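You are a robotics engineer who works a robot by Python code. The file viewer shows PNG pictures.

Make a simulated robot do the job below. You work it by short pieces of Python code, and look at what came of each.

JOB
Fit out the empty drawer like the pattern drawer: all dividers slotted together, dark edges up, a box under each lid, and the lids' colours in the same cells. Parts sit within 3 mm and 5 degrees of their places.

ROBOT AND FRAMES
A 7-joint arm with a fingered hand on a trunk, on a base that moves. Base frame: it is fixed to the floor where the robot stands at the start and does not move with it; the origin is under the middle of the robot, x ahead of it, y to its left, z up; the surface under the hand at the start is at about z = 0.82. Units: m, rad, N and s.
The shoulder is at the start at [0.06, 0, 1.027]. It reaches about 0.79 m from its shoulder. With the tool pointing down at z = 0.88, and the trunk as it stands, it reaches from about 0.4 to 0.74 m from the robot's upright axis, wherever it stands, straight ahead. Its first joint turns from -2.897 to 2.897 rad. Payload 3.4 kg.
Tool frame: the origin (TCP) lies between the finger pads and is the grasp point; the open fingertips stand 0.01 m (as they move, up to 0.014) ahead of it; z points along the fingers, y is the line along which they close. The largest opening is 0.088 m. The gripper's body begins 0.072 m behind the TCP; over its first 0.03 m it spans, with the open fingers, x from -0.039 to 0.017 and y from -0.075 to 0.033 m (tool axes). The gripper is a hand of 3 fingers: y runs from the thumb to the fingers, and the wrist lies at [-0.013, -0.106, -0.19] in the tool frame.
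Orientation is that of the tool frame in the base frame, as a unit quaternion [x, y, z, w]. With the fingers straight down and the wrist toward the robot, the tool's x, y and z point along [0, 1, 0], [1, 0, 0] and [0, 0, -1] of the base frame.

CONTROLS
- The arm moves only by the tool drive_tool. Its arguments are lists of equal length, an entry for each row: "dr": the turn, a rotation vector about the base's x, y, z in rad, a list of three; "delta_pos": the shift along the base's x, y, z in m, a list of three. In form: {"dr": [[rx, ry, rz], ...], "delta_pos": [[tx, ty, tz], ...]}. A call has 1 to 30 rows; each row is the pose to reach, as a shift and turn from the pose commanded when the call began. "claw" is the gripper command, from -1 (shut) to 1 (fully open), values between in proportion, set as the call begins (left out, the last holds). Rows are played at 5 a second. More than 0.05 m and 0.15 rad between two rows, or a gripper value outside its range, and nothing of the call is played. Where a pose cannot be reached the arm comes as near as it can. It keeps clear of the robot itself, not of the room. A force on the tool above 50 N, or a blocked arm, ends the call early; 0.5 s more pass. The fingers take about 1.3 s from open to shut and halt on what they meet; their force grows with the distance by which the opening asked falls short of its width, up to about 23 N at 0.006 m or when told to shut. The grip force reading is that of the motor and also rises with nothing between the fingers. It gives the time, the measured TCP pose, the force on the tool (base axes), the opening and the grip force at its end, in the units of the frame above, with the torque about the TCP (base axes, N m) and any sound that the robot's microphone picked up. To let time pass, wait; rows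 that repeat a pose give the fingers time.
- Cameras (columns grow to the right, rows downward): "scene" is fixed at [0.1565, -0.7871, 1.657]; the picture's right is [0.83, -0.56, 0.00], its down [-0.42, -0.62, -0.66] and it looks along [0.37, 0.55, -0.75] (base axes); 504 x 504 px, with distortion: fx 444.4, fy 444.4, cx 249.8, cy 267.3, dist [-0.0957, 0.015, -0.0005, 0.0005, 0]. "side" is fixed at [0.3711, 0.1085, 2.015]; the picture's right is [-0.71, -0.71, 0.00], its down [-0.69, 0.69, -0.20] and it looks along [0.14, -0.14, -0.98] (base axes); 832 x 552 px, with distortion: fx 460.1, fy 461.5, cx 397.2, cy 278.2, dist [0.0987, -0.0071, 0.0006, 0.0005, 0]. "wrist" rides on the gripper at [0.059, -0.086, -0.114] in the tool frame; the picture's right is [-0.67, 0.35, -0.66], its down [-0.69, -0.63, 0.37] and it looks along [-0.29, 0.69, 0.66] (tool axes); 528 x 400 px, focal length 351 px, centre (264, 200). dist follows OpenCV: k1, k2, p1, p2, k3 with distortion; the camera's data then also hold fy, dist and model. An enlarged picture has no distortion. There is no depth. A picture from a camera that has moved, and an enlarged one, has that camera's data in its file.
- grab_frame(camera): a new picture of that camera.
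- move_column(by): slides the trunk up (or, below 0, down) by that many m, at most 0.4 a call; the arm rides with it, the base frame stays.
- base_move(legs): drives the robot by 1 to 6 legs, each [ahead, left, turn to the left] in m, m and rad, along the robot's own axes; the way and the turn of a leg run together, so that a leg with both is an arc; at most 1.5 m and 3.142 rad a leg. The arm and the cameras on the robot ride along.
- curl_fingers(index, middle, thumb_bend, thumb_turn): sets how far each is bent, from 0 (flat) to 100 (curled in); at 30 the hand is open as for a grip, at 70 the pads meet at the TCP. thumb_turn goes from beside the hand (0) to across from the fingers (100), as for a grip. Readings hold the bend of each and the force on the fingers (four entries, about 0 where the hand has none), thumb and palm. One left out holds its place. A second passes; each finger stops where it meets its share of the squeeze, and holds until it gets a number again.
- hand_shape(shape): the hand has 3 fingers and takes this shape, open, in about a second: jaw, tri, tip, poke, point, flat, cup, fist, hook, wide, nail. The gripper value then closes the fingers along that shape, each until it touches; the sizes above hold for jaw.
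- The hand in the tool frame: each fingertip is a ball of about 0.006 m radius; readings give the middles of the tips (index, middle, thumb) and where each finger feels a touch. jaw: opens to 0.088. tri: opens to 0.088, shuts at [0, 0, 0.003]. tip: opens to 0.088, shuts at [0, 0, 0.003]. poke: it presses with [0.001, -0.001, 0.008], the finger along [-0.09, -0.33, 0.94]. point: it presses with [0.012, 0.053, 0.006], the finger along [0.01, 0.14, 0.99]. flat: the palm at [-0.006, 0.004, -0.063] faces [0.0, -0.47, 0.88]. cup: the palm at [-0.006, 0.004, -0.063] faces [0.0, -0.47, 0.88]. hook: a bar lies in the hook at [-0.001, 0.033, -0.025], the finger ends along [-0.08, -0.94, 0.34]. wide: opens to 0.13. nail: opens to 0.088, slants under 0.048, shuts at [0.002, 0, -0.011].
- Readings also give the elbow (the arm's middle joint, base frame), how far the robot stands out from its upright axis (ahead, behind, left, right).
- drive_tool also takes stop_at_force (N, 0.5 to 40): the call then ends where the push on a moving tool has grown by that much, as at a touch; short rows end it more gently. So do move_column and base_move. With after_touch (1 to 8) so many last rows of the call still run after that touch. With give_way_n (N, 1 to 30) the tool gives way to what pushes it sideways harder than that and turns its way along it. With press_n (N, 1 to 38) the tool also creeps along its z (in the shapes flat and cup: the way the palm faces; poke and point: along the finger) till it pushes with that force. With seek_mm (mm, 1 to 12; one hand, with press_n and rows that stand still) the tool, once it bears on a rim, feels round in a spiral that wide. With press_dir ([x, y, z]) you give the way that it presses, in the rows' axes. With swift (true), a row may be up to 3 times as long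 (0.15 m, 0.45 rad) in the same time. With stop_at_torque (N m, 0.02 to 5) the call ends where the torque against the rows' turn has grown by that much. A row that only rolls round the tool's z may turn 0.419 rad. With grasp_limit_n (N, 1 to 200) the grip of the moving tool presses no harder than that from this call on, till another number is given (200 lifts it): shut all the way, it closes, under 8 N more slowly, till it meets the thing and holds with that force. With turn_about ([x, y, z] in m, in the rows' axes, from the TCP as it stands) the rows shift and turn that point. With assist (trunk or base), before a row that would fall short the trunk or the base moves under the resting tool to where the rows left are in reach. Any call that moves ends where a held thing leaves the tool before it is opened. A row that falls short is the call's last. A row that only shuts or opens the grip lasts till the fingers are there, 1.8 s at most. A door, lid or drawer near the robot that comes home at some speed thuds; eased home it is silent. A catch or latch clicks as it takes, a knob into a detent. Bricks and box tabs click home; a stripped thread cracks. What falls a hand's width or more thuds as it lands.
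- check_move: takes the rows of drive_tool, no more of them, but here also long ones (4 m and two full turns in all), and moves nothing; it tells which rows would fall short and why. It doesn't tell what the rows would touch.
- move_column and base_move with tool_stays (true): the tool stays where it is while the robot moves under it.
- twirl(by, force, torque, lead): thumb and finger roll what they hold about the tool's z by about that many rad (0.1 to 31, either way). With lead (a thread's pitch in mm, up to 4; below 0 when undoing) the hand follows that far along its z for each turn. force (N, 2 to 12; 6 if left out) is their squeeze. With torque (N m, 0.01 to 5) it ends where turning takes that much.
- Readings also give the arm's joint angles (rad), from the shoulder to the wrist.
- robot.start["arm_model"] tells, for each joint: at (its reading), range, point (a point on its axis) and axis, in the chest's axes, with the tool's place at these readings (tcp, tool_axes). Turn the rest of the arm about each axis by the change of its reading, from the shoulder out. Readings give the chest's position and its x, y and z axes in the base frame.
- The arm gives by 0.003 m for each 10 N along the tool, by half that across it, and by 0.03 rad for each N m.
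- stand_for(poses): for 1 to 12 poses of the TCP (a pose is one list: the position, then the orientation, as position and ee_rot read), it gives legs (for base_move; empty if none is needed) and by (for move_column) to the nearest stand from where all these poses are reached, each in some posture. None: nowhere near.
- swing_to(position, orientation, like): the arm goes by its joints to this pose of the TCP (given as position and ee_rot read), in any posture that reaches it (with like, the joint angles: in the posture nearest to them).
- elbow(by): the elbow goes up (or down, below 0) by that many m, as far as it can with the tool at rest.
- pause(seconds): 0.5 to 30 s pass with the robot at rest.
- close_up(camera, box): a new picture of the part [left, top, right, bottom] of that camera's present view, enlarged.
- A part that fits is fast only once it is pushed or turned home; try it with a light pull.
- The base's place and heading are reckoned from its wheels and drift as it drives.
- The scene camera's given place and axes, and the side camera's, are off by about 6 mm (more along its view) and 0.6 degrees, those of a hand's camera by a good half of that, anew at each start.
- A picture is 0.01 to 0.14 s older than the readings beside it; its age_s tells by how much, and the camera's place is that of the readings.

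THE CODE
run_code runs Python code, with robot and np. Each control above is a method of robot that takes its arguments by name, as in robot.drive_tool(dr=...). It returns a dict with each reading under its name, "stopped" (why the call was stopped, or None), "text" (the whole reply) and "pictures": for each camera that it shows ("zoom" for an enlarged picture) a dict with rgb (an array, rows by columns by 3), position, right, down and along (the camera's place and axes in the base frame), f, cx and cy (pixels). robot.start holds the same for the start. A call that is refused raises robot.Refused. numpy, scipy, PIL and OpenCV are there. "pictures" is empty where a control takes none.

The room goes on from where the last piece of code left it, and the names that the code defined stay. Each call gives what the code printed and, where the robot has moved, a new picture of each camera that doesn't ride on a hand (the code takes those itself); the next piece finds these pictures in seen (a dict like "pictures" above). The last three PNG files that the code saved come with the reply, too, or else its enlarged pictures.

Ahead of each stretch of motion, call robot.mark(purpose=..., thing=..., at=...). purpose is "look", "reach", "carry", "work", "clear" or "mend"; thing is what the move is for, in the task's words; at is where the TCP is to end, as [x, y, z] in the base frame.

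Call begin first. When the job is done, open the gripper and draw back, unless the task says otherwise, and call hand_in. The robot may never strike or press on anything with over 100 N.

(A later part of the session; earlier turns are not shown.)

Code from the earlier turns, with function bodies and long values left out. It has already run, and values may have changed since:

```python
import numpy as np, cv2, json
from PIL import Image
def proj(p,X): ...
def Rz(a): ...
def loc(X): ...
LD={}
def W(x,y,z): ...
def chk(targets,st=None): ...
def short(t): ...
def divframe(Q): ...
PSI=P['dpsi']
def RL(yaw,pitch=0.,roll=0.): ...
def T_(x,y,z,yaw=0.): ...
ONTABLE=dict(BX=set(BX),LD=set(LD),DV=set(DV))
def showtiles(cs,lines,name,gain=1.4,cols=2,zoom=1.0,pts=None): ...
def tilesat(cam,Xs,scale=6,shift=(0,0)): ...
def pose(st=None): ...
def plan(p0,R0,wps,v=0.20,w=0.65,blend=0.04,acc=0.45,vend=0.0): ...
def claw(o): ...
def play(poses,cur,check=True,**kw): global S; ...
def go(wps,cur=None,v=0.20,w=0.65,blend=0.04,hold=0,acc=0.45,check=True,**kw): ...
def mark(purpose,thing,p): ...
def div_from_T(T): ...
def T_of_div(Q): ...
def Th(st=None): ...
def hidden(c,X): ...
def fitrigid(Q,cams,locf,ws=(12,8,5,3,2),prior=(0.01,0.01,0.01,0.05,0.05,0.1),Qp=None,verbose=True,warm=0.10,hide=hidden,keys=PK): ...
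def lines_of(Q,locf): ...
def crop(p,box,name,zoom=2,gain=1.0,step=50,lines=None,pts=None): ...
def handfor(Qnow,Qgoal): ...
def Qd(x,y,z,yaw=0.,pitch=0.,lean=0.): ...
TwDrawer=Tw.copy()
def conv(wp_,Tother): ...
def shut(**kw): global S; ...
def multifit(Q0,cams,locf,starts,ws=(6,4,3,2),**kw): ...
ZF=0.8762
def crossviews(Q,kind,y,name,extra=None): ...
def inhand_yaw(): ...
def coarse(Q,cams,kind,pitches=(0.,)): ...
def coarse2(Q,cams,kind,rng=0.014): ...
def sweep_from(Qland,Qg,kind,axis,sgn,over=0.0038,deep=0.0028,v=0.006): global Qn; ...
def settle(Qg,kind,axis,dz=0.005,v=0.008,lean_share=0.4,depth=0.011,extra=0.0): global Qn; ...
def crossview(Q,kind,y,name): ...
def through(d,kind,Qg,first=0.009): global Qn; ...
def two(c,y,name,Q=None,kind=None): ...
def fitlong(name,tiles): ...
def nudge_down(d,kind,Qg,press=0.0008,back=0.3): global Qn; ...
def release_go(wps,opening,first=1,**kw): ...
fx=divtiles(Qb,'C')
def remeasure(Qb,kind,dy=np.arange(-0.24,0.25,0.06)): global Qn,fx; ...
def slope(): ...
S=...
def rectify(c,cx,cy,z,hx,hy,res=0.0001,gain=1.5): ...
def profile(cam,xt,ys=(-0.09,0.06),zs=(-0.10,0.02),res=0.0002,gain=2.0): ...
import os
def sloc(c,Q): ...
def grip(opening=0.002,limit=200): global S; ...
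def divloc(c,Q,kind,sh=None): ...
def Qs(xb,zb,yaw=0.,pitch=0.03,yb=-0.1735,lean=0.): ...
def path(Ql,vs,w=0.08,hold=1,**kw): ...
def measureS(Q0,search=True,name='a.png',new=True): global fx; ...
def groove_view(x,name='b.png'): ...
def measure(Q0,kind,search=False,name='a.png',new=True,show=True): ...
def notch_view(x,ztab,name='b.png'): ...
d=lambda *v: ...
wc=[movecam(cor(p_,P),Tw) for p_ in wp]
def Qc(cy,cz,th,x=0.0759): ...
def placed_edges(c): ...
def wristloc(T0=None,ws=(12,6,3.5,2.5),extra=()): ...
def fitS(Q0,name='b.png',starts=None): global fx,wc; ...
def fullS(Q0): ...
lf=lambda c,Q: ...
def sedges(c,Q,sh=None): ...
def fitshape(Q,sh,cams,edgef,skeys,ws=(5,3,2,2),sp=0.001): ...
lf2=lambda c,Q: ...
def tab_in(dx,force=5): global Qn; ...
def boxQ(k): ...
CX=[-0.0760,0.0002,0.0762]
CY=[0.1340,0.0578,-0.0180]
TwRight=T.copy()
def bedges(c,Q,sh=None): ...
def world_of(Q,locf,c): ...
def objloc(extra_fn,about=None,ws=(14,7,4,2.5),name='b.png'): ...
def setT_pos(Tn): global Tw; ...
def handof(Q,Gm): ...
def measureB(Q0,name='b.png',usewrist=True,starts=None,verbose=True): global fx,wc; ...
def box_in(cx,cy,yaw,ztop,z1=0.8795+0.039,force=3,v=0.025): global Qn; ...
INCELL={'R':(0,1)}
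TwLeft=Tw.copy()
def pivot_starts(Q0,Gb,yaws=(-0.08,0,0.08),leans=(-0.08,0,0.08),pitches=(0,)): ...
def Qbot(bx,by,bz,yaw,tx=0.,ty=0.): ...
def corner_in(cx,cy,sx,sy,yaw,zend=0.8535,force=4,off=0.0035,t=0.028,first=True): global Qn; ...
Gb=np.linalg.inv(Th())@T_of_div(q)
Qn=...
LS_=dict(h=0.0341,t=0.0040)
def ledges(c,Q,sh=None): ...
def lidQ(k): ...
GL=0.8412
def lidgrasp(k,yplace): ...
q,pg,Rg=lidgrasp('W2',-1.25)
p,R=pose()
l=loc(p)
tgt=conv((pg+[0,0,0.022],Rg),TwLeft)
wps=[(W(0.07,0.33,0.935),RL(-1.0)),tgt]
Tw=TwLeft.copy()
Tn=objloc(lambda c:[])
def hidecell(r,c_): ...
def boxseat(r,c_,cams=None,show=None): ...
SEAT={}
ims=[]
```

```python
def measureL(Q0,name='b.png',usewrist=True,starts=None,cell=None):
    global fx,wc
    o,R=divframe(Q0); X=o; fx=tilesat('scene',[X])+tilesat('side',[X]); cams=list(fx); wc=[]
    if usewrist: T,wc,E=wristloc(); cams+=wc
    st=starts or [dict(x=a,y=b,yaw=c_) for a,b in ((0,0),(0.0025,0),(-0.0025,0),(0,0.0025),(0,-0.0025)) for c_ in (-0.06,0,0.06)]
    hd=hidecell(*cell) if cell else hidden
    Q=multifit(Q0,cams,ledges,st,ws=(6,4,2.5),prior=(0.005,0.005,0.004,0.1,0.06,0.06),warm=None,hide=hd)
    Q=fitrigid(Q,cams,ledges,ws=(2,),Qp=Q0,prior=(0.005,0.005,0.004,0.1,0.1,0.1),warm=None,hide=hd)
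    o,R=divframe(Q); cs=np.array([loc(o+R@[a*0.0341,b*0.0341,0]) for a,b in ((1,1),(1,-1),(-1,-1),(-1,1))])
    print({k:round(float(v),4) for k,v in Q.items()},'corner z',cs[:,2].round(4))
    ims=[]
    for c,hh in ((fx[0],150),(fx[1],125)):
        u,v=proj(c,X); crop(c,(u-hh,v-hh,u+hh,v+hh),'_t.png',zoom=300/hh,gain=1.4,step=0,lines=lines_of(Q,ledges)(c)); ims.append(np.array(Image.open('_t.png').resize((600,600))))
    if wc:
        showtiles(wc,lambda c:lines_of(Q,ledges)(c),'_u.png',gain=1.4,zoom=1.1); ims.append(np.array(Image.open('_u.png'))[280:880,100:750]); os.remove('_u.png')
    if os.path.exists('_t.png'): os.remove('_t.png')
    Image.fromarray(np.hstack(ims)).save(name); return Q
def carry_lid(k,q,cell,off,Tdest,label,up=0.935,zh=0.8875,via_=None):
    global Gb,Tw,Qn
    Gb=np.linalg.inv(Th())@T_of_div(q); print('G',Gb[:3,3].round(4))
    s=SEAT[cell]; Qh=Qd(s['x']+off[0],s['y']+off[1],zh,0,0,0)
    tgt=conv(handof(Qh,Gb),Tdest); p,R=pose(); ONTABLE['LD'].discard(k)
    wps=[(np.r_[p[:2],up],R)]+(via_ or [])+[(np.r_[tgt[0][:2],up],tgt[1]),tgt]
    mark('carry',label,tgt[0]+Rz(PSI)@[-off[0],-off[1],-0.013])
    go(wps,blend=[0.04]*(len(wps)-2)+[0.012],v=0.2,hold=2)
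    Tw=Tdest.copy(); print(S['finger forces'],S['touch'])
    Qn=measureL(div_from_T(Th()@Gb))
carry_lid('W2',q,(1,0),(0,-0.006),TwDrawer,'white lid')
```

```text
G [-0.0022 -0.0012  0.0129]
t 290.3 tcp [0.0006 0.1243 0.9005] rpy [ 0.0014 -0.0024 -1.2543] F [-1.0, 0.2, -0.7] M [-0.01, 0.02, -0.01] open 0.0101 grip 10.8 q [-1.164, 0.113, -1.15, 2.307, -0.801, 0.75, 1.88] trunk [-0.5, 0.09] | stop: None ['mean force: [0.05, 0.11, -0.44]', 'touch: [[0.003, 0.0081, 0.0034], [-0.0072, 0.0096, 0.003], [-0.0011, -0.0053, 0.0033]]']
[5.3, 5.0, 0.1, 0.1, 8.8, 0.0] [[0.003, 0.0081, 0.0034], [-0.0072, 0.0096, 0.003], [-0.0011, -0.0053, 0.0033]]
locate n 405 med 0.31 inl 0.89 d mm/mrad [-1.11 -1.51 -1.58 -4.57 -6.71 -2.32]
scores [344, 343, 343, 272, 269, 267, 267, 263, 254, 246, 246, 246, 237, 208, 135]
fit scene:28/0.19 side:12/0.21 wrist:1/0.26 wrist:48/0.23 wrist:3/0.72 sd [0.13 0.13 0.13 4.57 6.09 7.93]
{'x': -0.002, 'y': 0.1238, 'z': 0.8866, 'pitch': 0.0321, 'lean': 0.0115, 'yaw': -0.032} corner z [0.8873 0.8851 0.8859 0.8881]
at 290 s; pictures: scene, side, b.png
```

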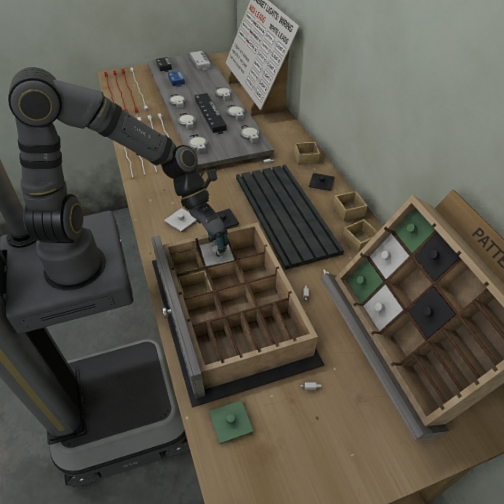

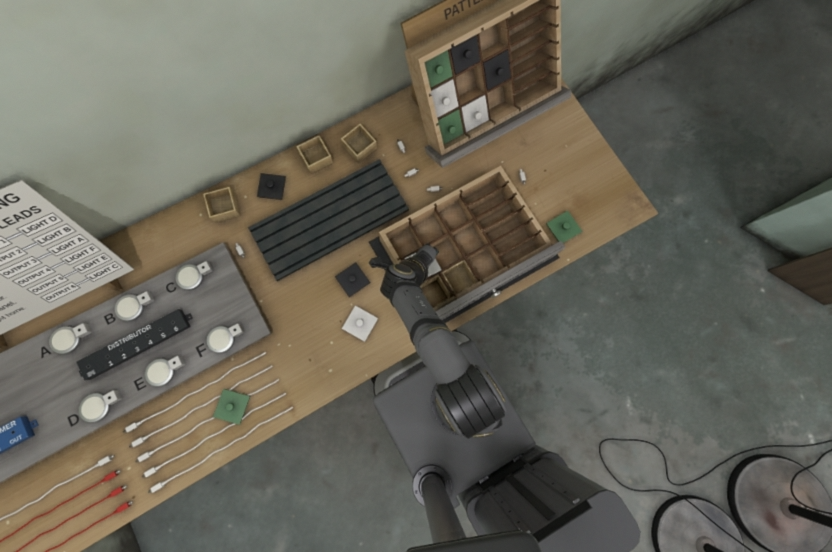

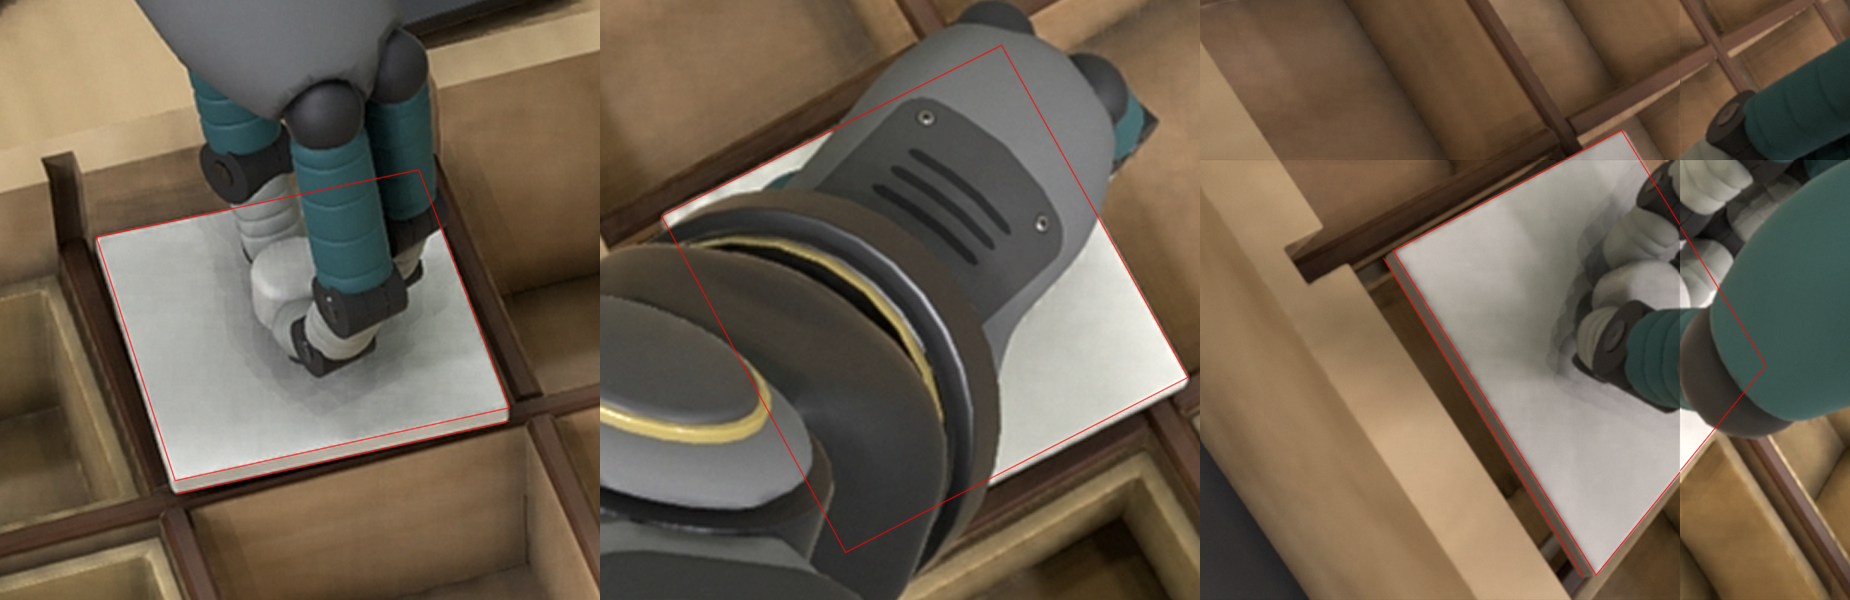

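```python
def lid_in(cell,zend=0.8730,force=4,z1=0.8835,bias=(0,0)):
    global Qn
    s=SEAT[cell]; Qg=Qd(s['x']+bias[0],s['y']+bias[1],zend,0,0,0); cur=pose(); z0=cur[0][2]
    h1=handfor(Qn,{**Qg,'z':z1}); h2=handfor(Qn,Qg)
    play(plan(*cur,[h1],v=0.02,w=0.12,acc=0.1)+[h1]+plan(*h1,[h2],v=0.012,acc=0.06)+[h2],cur,stop_at_force=force)
    Qn=measureL({**Qg,'z':Qn['z']+pose()[0][2]-z0},starts=[dict(),dict(x=0.0015),dict(x=-0.0015),dict(y=0.0015),dict(y=-0.0015),dict(pitch=0.05),dict(pitch=-0.05),dict(lean=0.05),dict(lean=-0.05),dict(z=0.002)],cell=cell)
    print('off box mm',round((Qn['x']-s['x'])*1000,2),round((Qn['y']-s['y'])*1000,2))
lid_in((1,0))
```

```text
t 293.3 tcp [0.004  0.1378 0.889 ] rpy [ 0.0001 -0.0363 -1.2261] F [-0.7, 0.8, 0.5] M [0.01, -0.02, 0.02] open 0.0113 grip 14.1 q [-1.169, 0.194, -1.112, 2.321, -0.799, 0.7, 1.934] trunk [-0.5, 0.09] | stop: stopped in row 12: the force on the tool changed by as much as was asked; the commanded pose now lies on the row's line, as far along as the tool got ['touch: [[0.0027, 0.0084, 0.0031], [-0.0082, 0.0105, 0.0029], [-0.0008, -0.0058, 0.0022]]', "stopped in row 12: the force on the tool changed by as much as was asked; the commanded pose now lies on the row's line, as far along as the tool got"]
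locate n 385 med 0.35 inl 0.84 d mm/mrad [ 0.08 -2.39 -0.63 -4.47 -7.11 -2.56]
scores [269, 264, 264, 264, 264, 264, 264, 264, 264, 264]
fit scene:16/0.08 side:11/0.37 wrist:1/0.28 wrist:11/0.10 wrist:3/0.15 sd [ 0.11  0.89  0.27  6.15 26.09 11.87]
{'x': 0.0003, 'y': 0.1337, 'z': 0.8756, 'yaw': -0.0026, 'pitch': 0.0087, 'lean': -0.0032} corner z [0.876  0.8754 0.8752 0.8758]
off box mm 0.28 0.11
at 293 s; pictures: scene, side, b.png
```

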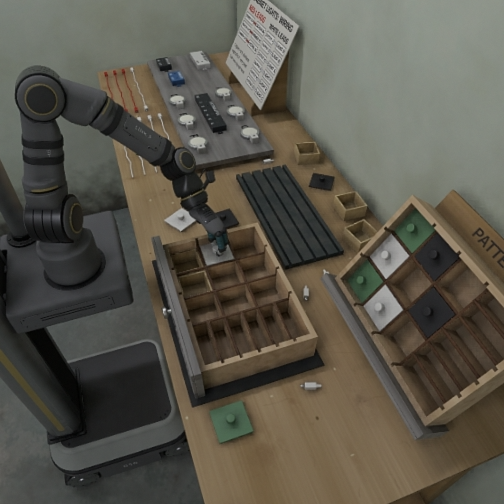

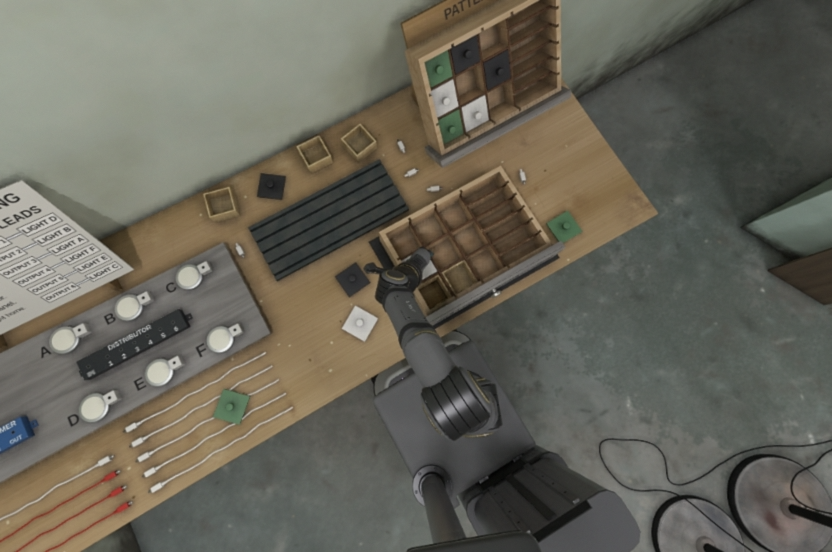

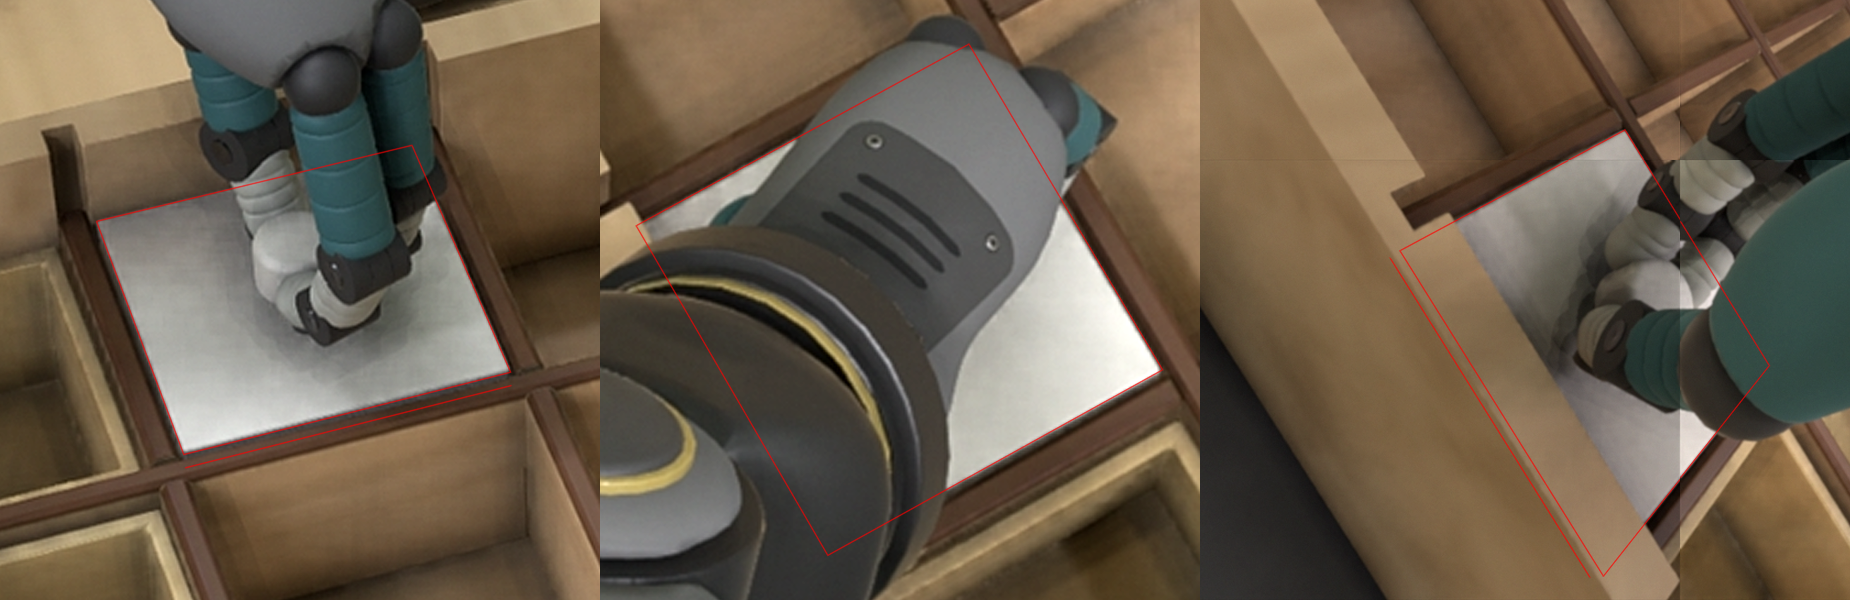

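```python
mark('work','white lid',pose()[0]-[0,0,0.002])
p,R=pose(); play([(p-[0,0,0.0012],R),(p-[0,0,0.0024],R),(p-[0,0,0.0036],R),(p-[0,0,0.0036],R),(p-[0,0,0.0036],R)],(p,R),stop_at_force=12)
print(S['text'][-400:])
Qn=measureL({**Qn,'z':0.8748},starts=[dict(),dict(z=0.001),dict(z=-0.001)],cell=(1,0))
```

```text
t 294.5 tcp [0.0053 0.1374 0.8887] rpy [ 0.0021 -0.0364 -1.2242] F [-1.5, 1.8, 8.2] M [-0.01, -0.01, -0.01] open 0.0114 grip 13.7 q [-1.162, 0.202, -1.108, 2.321, -0.798, 0.691, 1.932] trunk [-0.5, 0.09] | stop: None ['mean force: [-0.28, 1.21, 7.29]', 'touch: [[0.0029, 0.0082, 0.0029], [-0.0083, 0.0087, 0.0029], [-0.0002, -0.0059, 0.0024]]']
.162, 0.202, -1.108, 2.321, -0.798, 0.691, 1.932]
elbow: [0.2757, 0.0699, 1.2788]
joints allow a turn about the tool's z of: [2.793, -1.047]
trunk travel left (down, up): [-0.5, 0.09]
robot x, y, heading: [0.1508, 0.0553, -0.268]
stands out: [0.436, 0.273, 0.266, 0.267]
chest position: [0.149, 0.0542, 1.0267]
chest axes: [[0.9657, -0.2598, 0.001], [0.2598, 0.9657, -0.0008], [-0.0008, 0.0011, 1.0]]
locate n 393 med 0.39 inl 0.82 d mm/mrad [-0.47 -1.83 -1.45 -2.57 -7.3  -3.04]
scores [261, 261, 261]
fit scene:17/0.06 side:14/0.28 wrist:1/0.25 wrist:9/0.27 wrist:5/0.11 sd [ 0.11  0.27  0.23  6.11 11.45 10.56]
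{'x': 0.0005, 'y': 0.1339, 'z': 0.8755, 'yaw': -0.0065, 'pitch': 0.0003, 'lean': -0.0042} corner z [0.8757 0.8757 0.8754 0.8754]
at 295 s; pictures: scene, side, b.png
```

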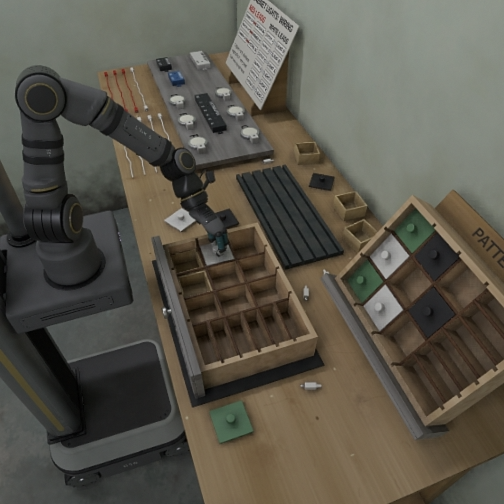

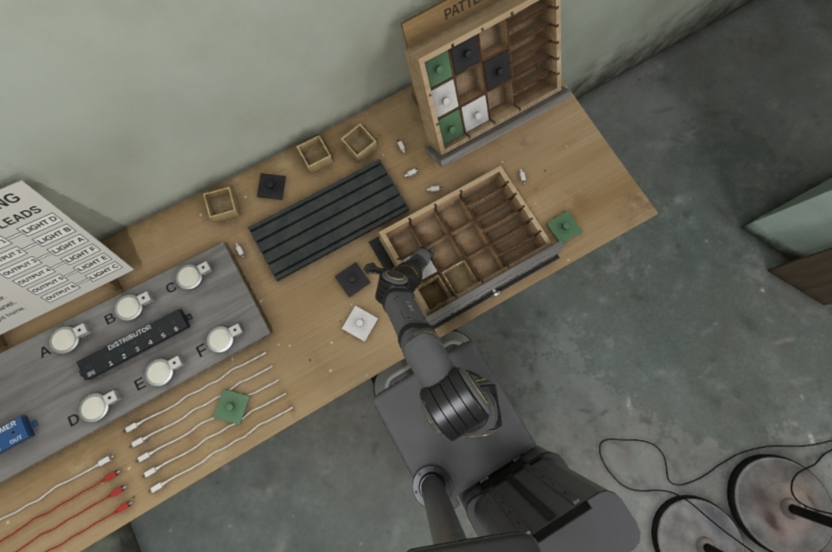

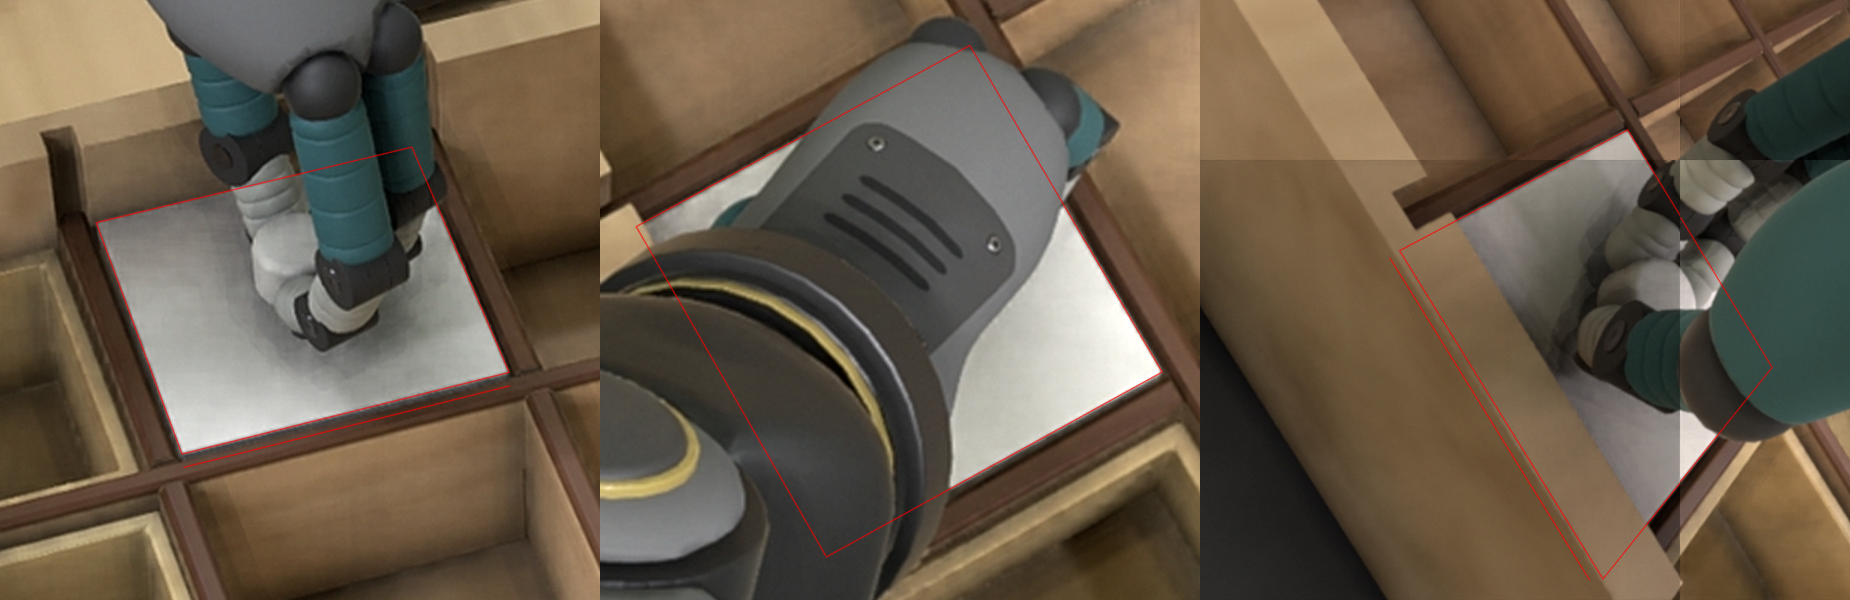

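```python
LIDS={(1,0):'W2'}
def to_lid(k,yplace,Tdest,label,vias=(),up=0.925,opening=0.029):
    global q,pg,Rg,Tw,Tn
    q,pg,Rg=lidgrasp(k,yplace); p,R=pose(); l=loc(p)
    tgt=conv((pg+[0,0,0.02],Rg),Tdest)
    mark('reach',label,tgt[0]-[0,0,0.02])
    wps=[(W(l[0],l[1],up+0.005),R)]+list(vias)+[(np.r_[tgt[0][:2],0.915],tgt[1]),tgt]
    F=np.array(S['contact_force']); cur=(p-[0,0,0.00045*max(0,F[2])],R)
    ps=[(p,R)]*2+plan(p,R,wps,blend=[0.018]+[0.05]*len(vias)+[0.035])
    play(ps+[ps[-1]],cur,claw=claw(opening))
    Tw=Tdest.copy(); Tn=objloc(lambda c:[e for e in world_of(q,ledges,c) if max(e[0][2],e[1][2])<0.825])
to_lid('W1',-1.72,TwLeft,'white lid')
Ql=measureL(Qd(CX[1],CY[0],0.8755,0,0,0),name='c.png',usewrist=False,starts=[dict()],cell=(1,0))
```

```text
t 297.4 tcp [-0.0453  0.3384  0.8639] rpy [-0.0047 -0.0038 -1.1822] F [0.2, 0.7, -0.1] M [0.0, 0.03, 0.01] open 0.0302 grip 0.1 q [-1.48, 0.358, -0.789, 2.192, -0.45, 0.958, 2.197] trunk [-0.5, 0.09] | stop: None []
locate n 347 med 0.45 inl 0.76 d mm/mrad [-0.92  0.61 -0.24 -4.41 -7.21 -4.1 ]
scores [269]
fit scene:14/0.04 side:14/0.02 sd [ 0.3   0.48  1.01  8.09 42.23 13.82]
{'x': -0.0005, 'y': 0.1337, 'z': 0.8756, 'yaw': -0.0029, 'pitch': -0.0051, 'lean': 0.0009} corner z [0.8754 0.8757 0.8758 0.8755]
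at 297 s; pictures: scene, side, b.png, c.png
```

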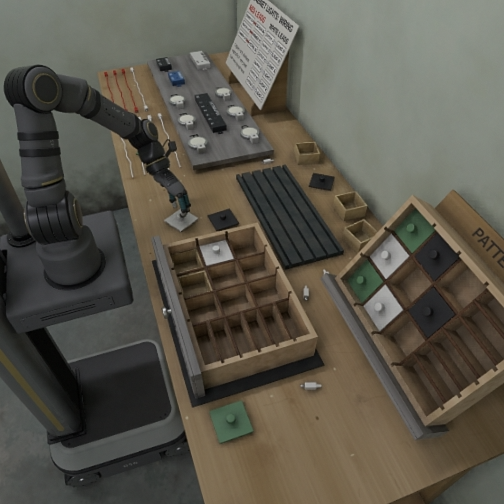

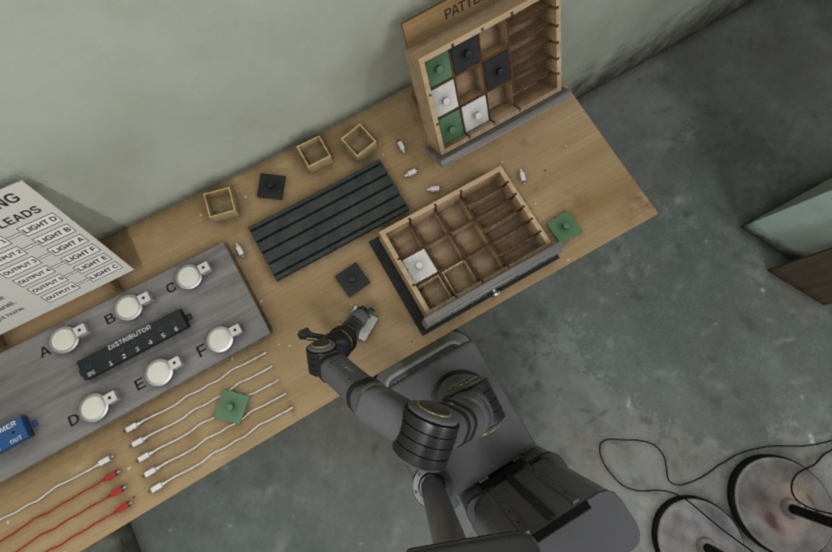

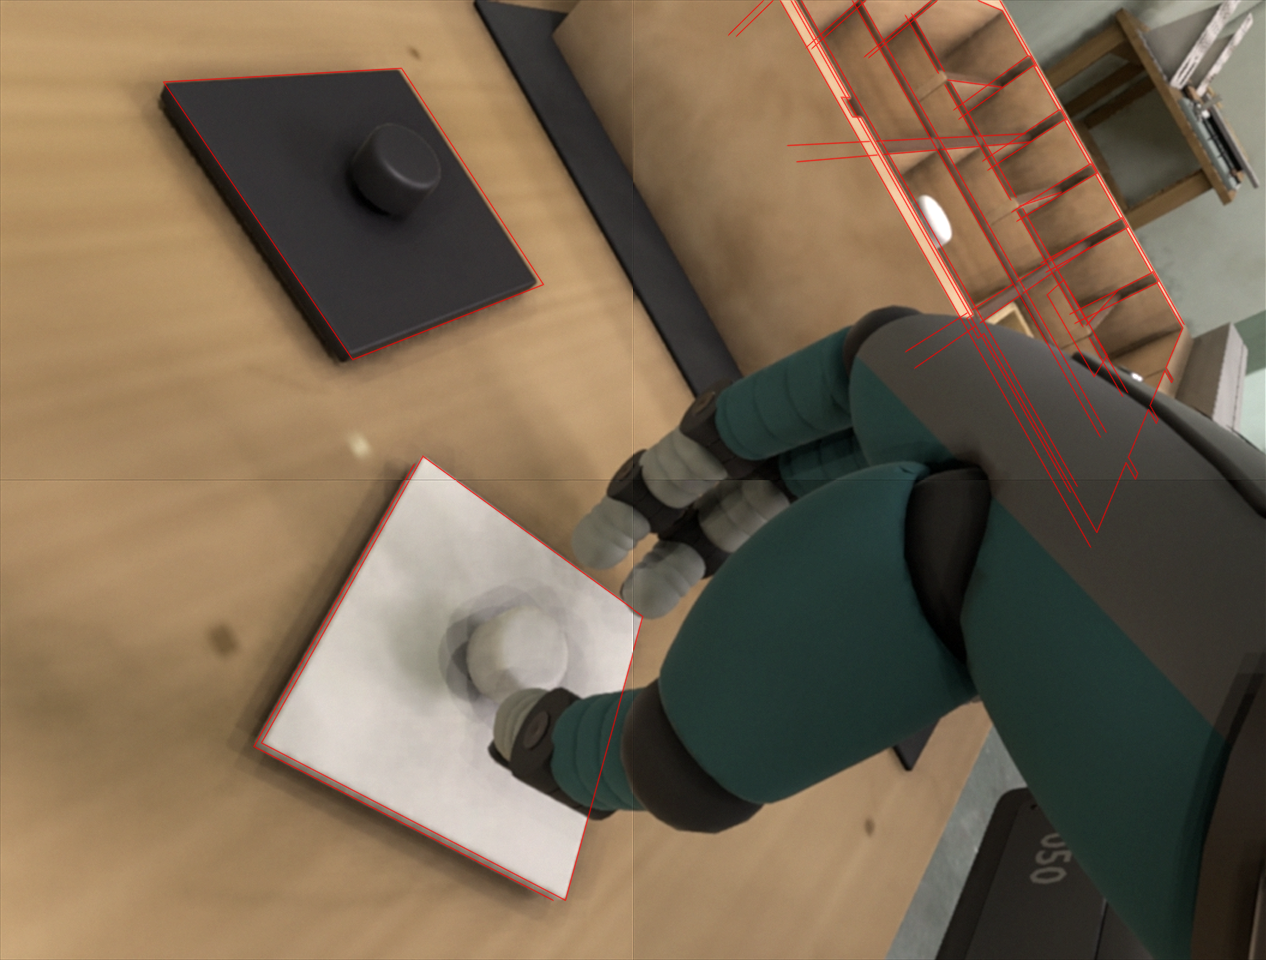

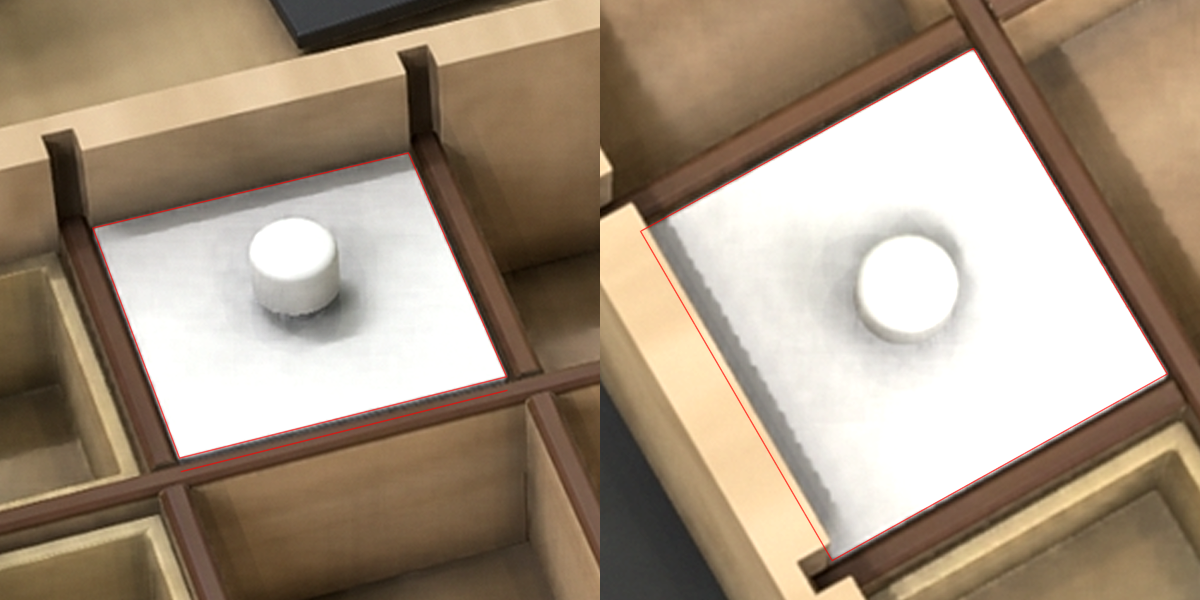

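```python
def take_lid():
    setT_pos(Tn); go([(pg,Rg)],v=0.06,acc=0.25)
    shut(grasp_limit_n=14); print(S['touch'],S['opening'])
    return S['grasp_force']>5 and 0.008<S['opening']<0.017
if take_lid(): carry_lid('W1',q,(0,1),(0.006,0.002),TwDrawer,'white lid')
```

```text
t 298.5 tcp [-0.0453  0.3347  0.8403] rpy [ 0.0018  0.0038 -1.1823] F [-1.0, 0.6, -0.5] M [0.0, -0.03, -0.03] open 0.0302 grip 0.1 q [-1.45, 0.422, -0.766, 2.203, -0.424, 0.88, 2.206] trunk [-0.5, 0.09] | stop: None []
t 300.3 tcp [-0.0453  0.3345  0.8404] rpy [ 0.0018  0.0038 -1.1823] F [0.2, 0.1, -0.9] M [-0.03, -0.03, 0.03] open 0.0137 grip 13.6 q [-1.45, 0.422, -0.766, 2.204, -0.426, 0.88, 2.206] trunk [-0.5, 0.09] | stop: None ['mean force: [0.02, 0.02, 0.31]', 'touch: [[0.0047, 0.009, 0.003], [-0.0066, 0.0064, 0.0031], [0.0007, -0.0069, 0.0016]]']
[6.4, 3.7, 0.0, 0.0, 10.4, 0.0] [[0.0068, 0.0109, 0.0027], [-0.0102, 0.0097, 0.0035], [0.0006, -0.0113, 0.0019]]
[[0.0047, 0.009, 0.003], [-0.0066, 0.0064, 0.0031], [0.0007, -0.0069, 0.0016]] 0.0137
G [-0.0016 -0.0009  0.0132]
t 303.6 tcp [-0.0697  0.0565  0.8992] rpy [ 0.0017  0.0081 -1.7152] F [0.0, 0.4, -0.3] M [0.04, 0.01, 0.02] open 0.0132 grip 13.9 q [-1.311, -0.178, -1.45, 2.382, -0.984, 1.059, 2.22] trunk [-0.5, 0.09] | stop: None ['mean force: [0.67, -0.53, -0.57]', 'touch: [[0.0041, 0.008, 0.0029], [-0.0069, 0.0067, 0.0038], [0.0002, -0.0068, 0.0028]]']
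[6.8, 4.4, 0.0, 0.0, 10.7, 0.1] [[0.0041, 0.008, 0.0029], [-0.0069, 0.0067, 0.0038], [0.0002, -0.0068, 0.0028]]
locate n 304 med 0.3 inl 0.86 d mm/mrad [-1.89 -2.54 -2.24 -4.49 -3.88 -4.37]
scores [394, 353, 353, 350, 349, 324, 322, 318, 310, 305, 289, 266, 263, 262, 262]
fit scene:39/0.38 side:15/1.01 wrist:2/0.84 wrist:53/0.29 wrist:6/0.38 sd [0.14 0.1  0.18 4.63 6.83 8.72]
{'x': -0.0709, 'y': 0.0564, 'z': 0.8858, 'pitch': 0.0368, 'lean': 0.0006, 'yaw': -0.017} corner z [0.8871 0.8846 0.8846 0.8871]
at 304 s; pictures: scene, side, b.png
```

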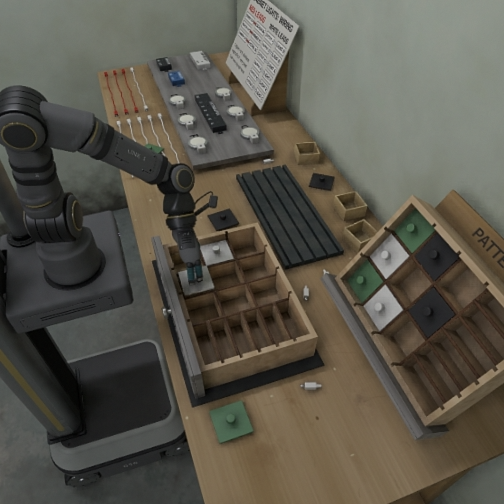

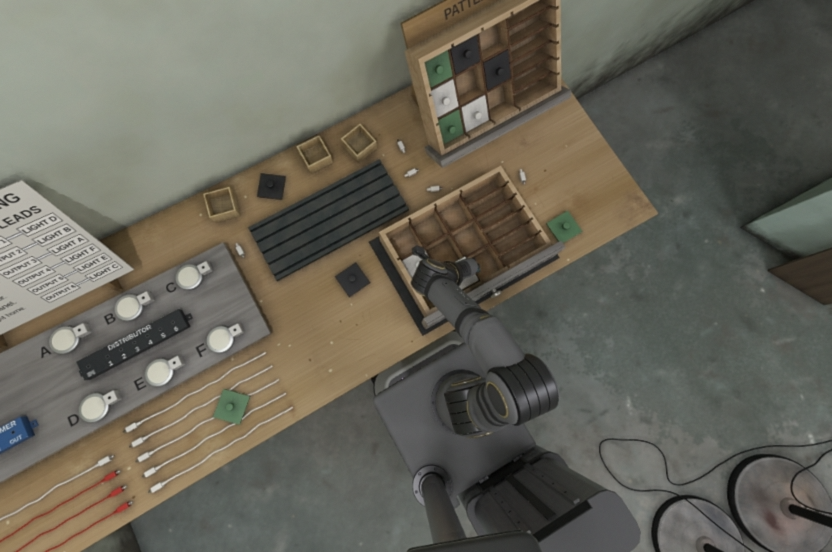

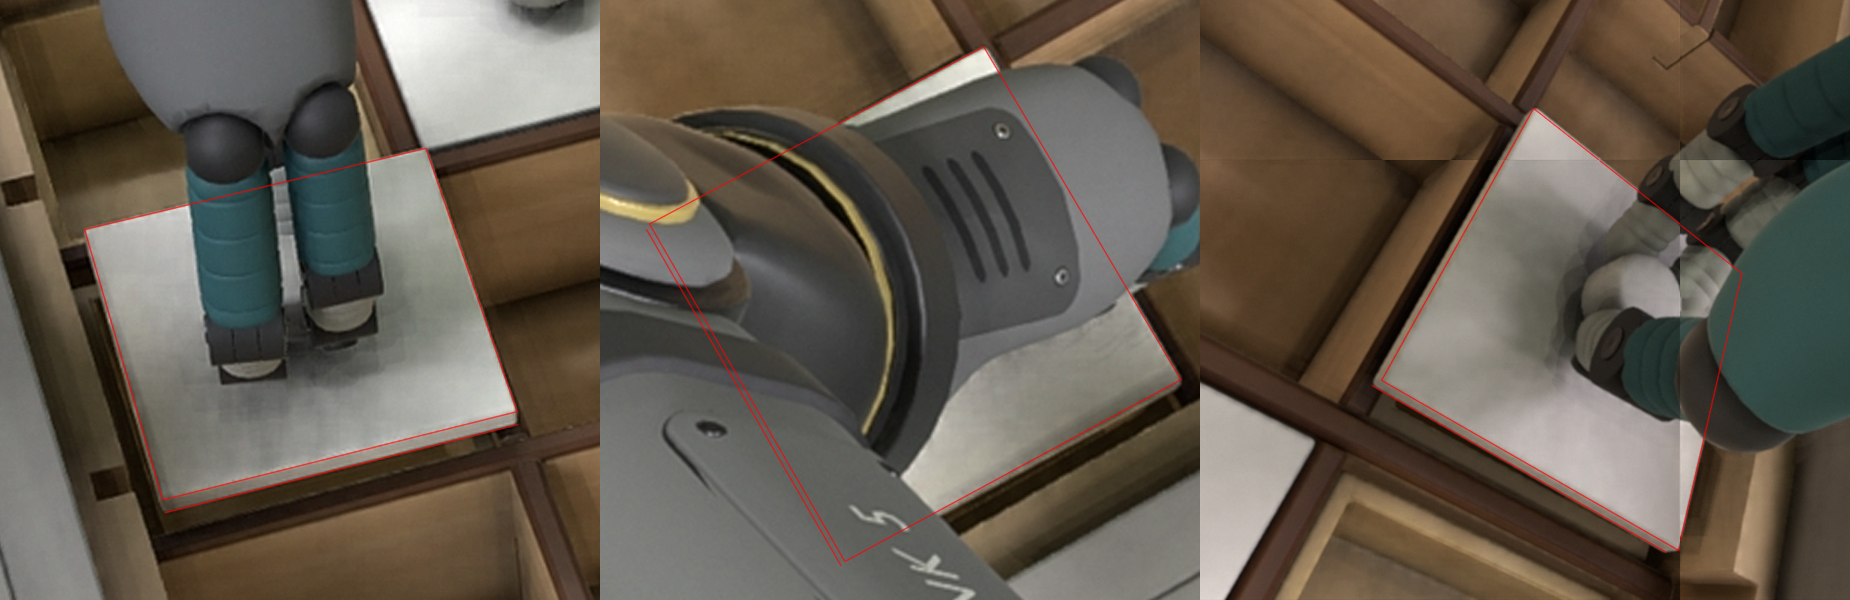

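```python
lid_in((0,1),zend=0.8728,force=10,bias=(-0.0003,0.0003))
```

```text
t 306.1 tcp [-0.074   0.0605  0.8896] rpy [ 0.014  -0.0322 -1.705 ] F [-1.4, -0.4, 6.8] M [-0.01, 0.06, 0.01] open 0.0127 grip 13.3 q [-1.463, -0.129, -1.588, 2.426, -1.016, 1.012, 2.292] trunk [-0.5, 0.09] | stop: None ['touch: [[0.0037, 0.0082, 0.003], [-0.0065, 0.0071, 0.0037], [0.0008, -0.0068, 0.0023]]']
locate n 291 med 0.26 inl 0.9 d mm/mrad [-0.9  -1.98 -2.44 -2.94 -5.73 -3.88]
scores [311, 311, 311, 311, 311, 311, 311, 311, 310, 310]
fit scene:11/0.21 side:12/0.21 wrist:3/0.08 wrist:18/0.07 wrist:7/0.24 sd [ 0.19  0.12  0.24  6.59  6.02 12.14]
{'x': -0.0755, 'y': 0.0575, 'z': 0.8755, 'yaw': -0.0078, 'pitch': -0.0006, 'lean': -0.0046} corner z [0.8756 0.8757 0.8754 0.8753]
off box mm -0.17 0.29
at 306 s; pictures: scene, side, b.png
```

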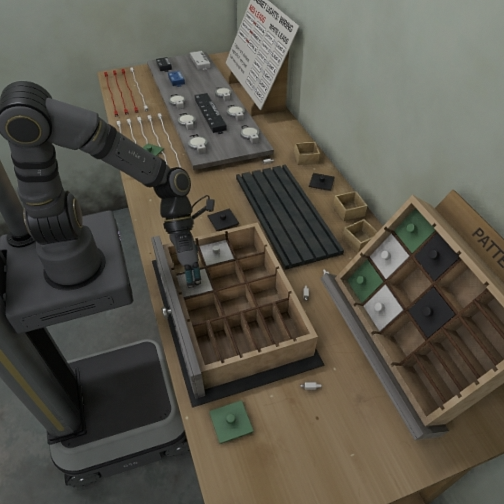

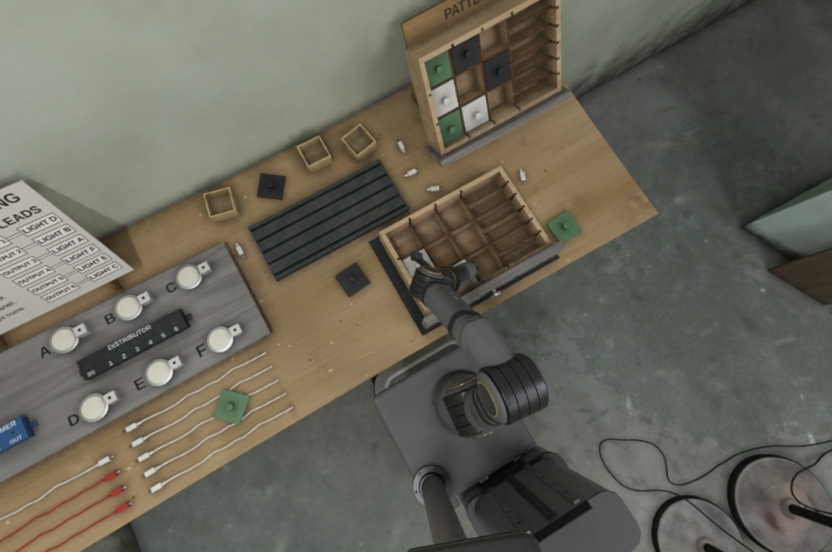

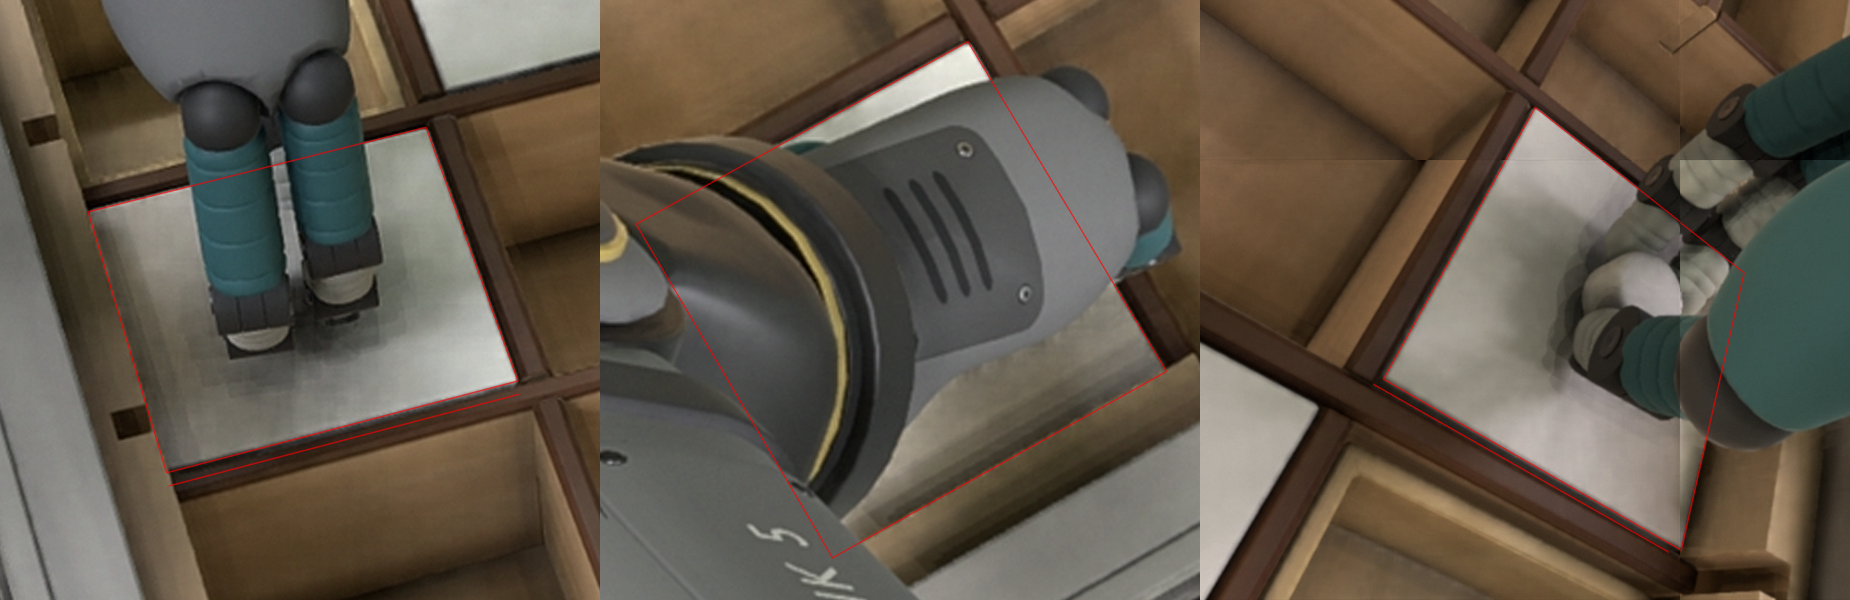

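```python
LIDS[(0,1)]='W1'
to_lid('G1',-1.78,TwRight,'green lid',vias=[(W(-0.085,-0.20,0.932),RL(-1.76))])
```

```text
t 310.5 tcp [-0.0894 -0.2665  0.8653] rpy [-0.019  -0.0008 -1.754 ] F [0.1, -0.7, -0.5] M [0.0, 0.01, -0.02] open 0.029 grip 0.2 q [-1.466, -0.922, -2.138, 1.59, -1.574, 1.063, 1.649] trunk [-0.5, 0.09] | stop: None []
locate n 52 med 0.18 inl 0.94 d mm/mrad [ -1.88  -1.16   1.13 -16.04  -1.8    7.06]
at 310 s; pictures: scene, side, b.png
```

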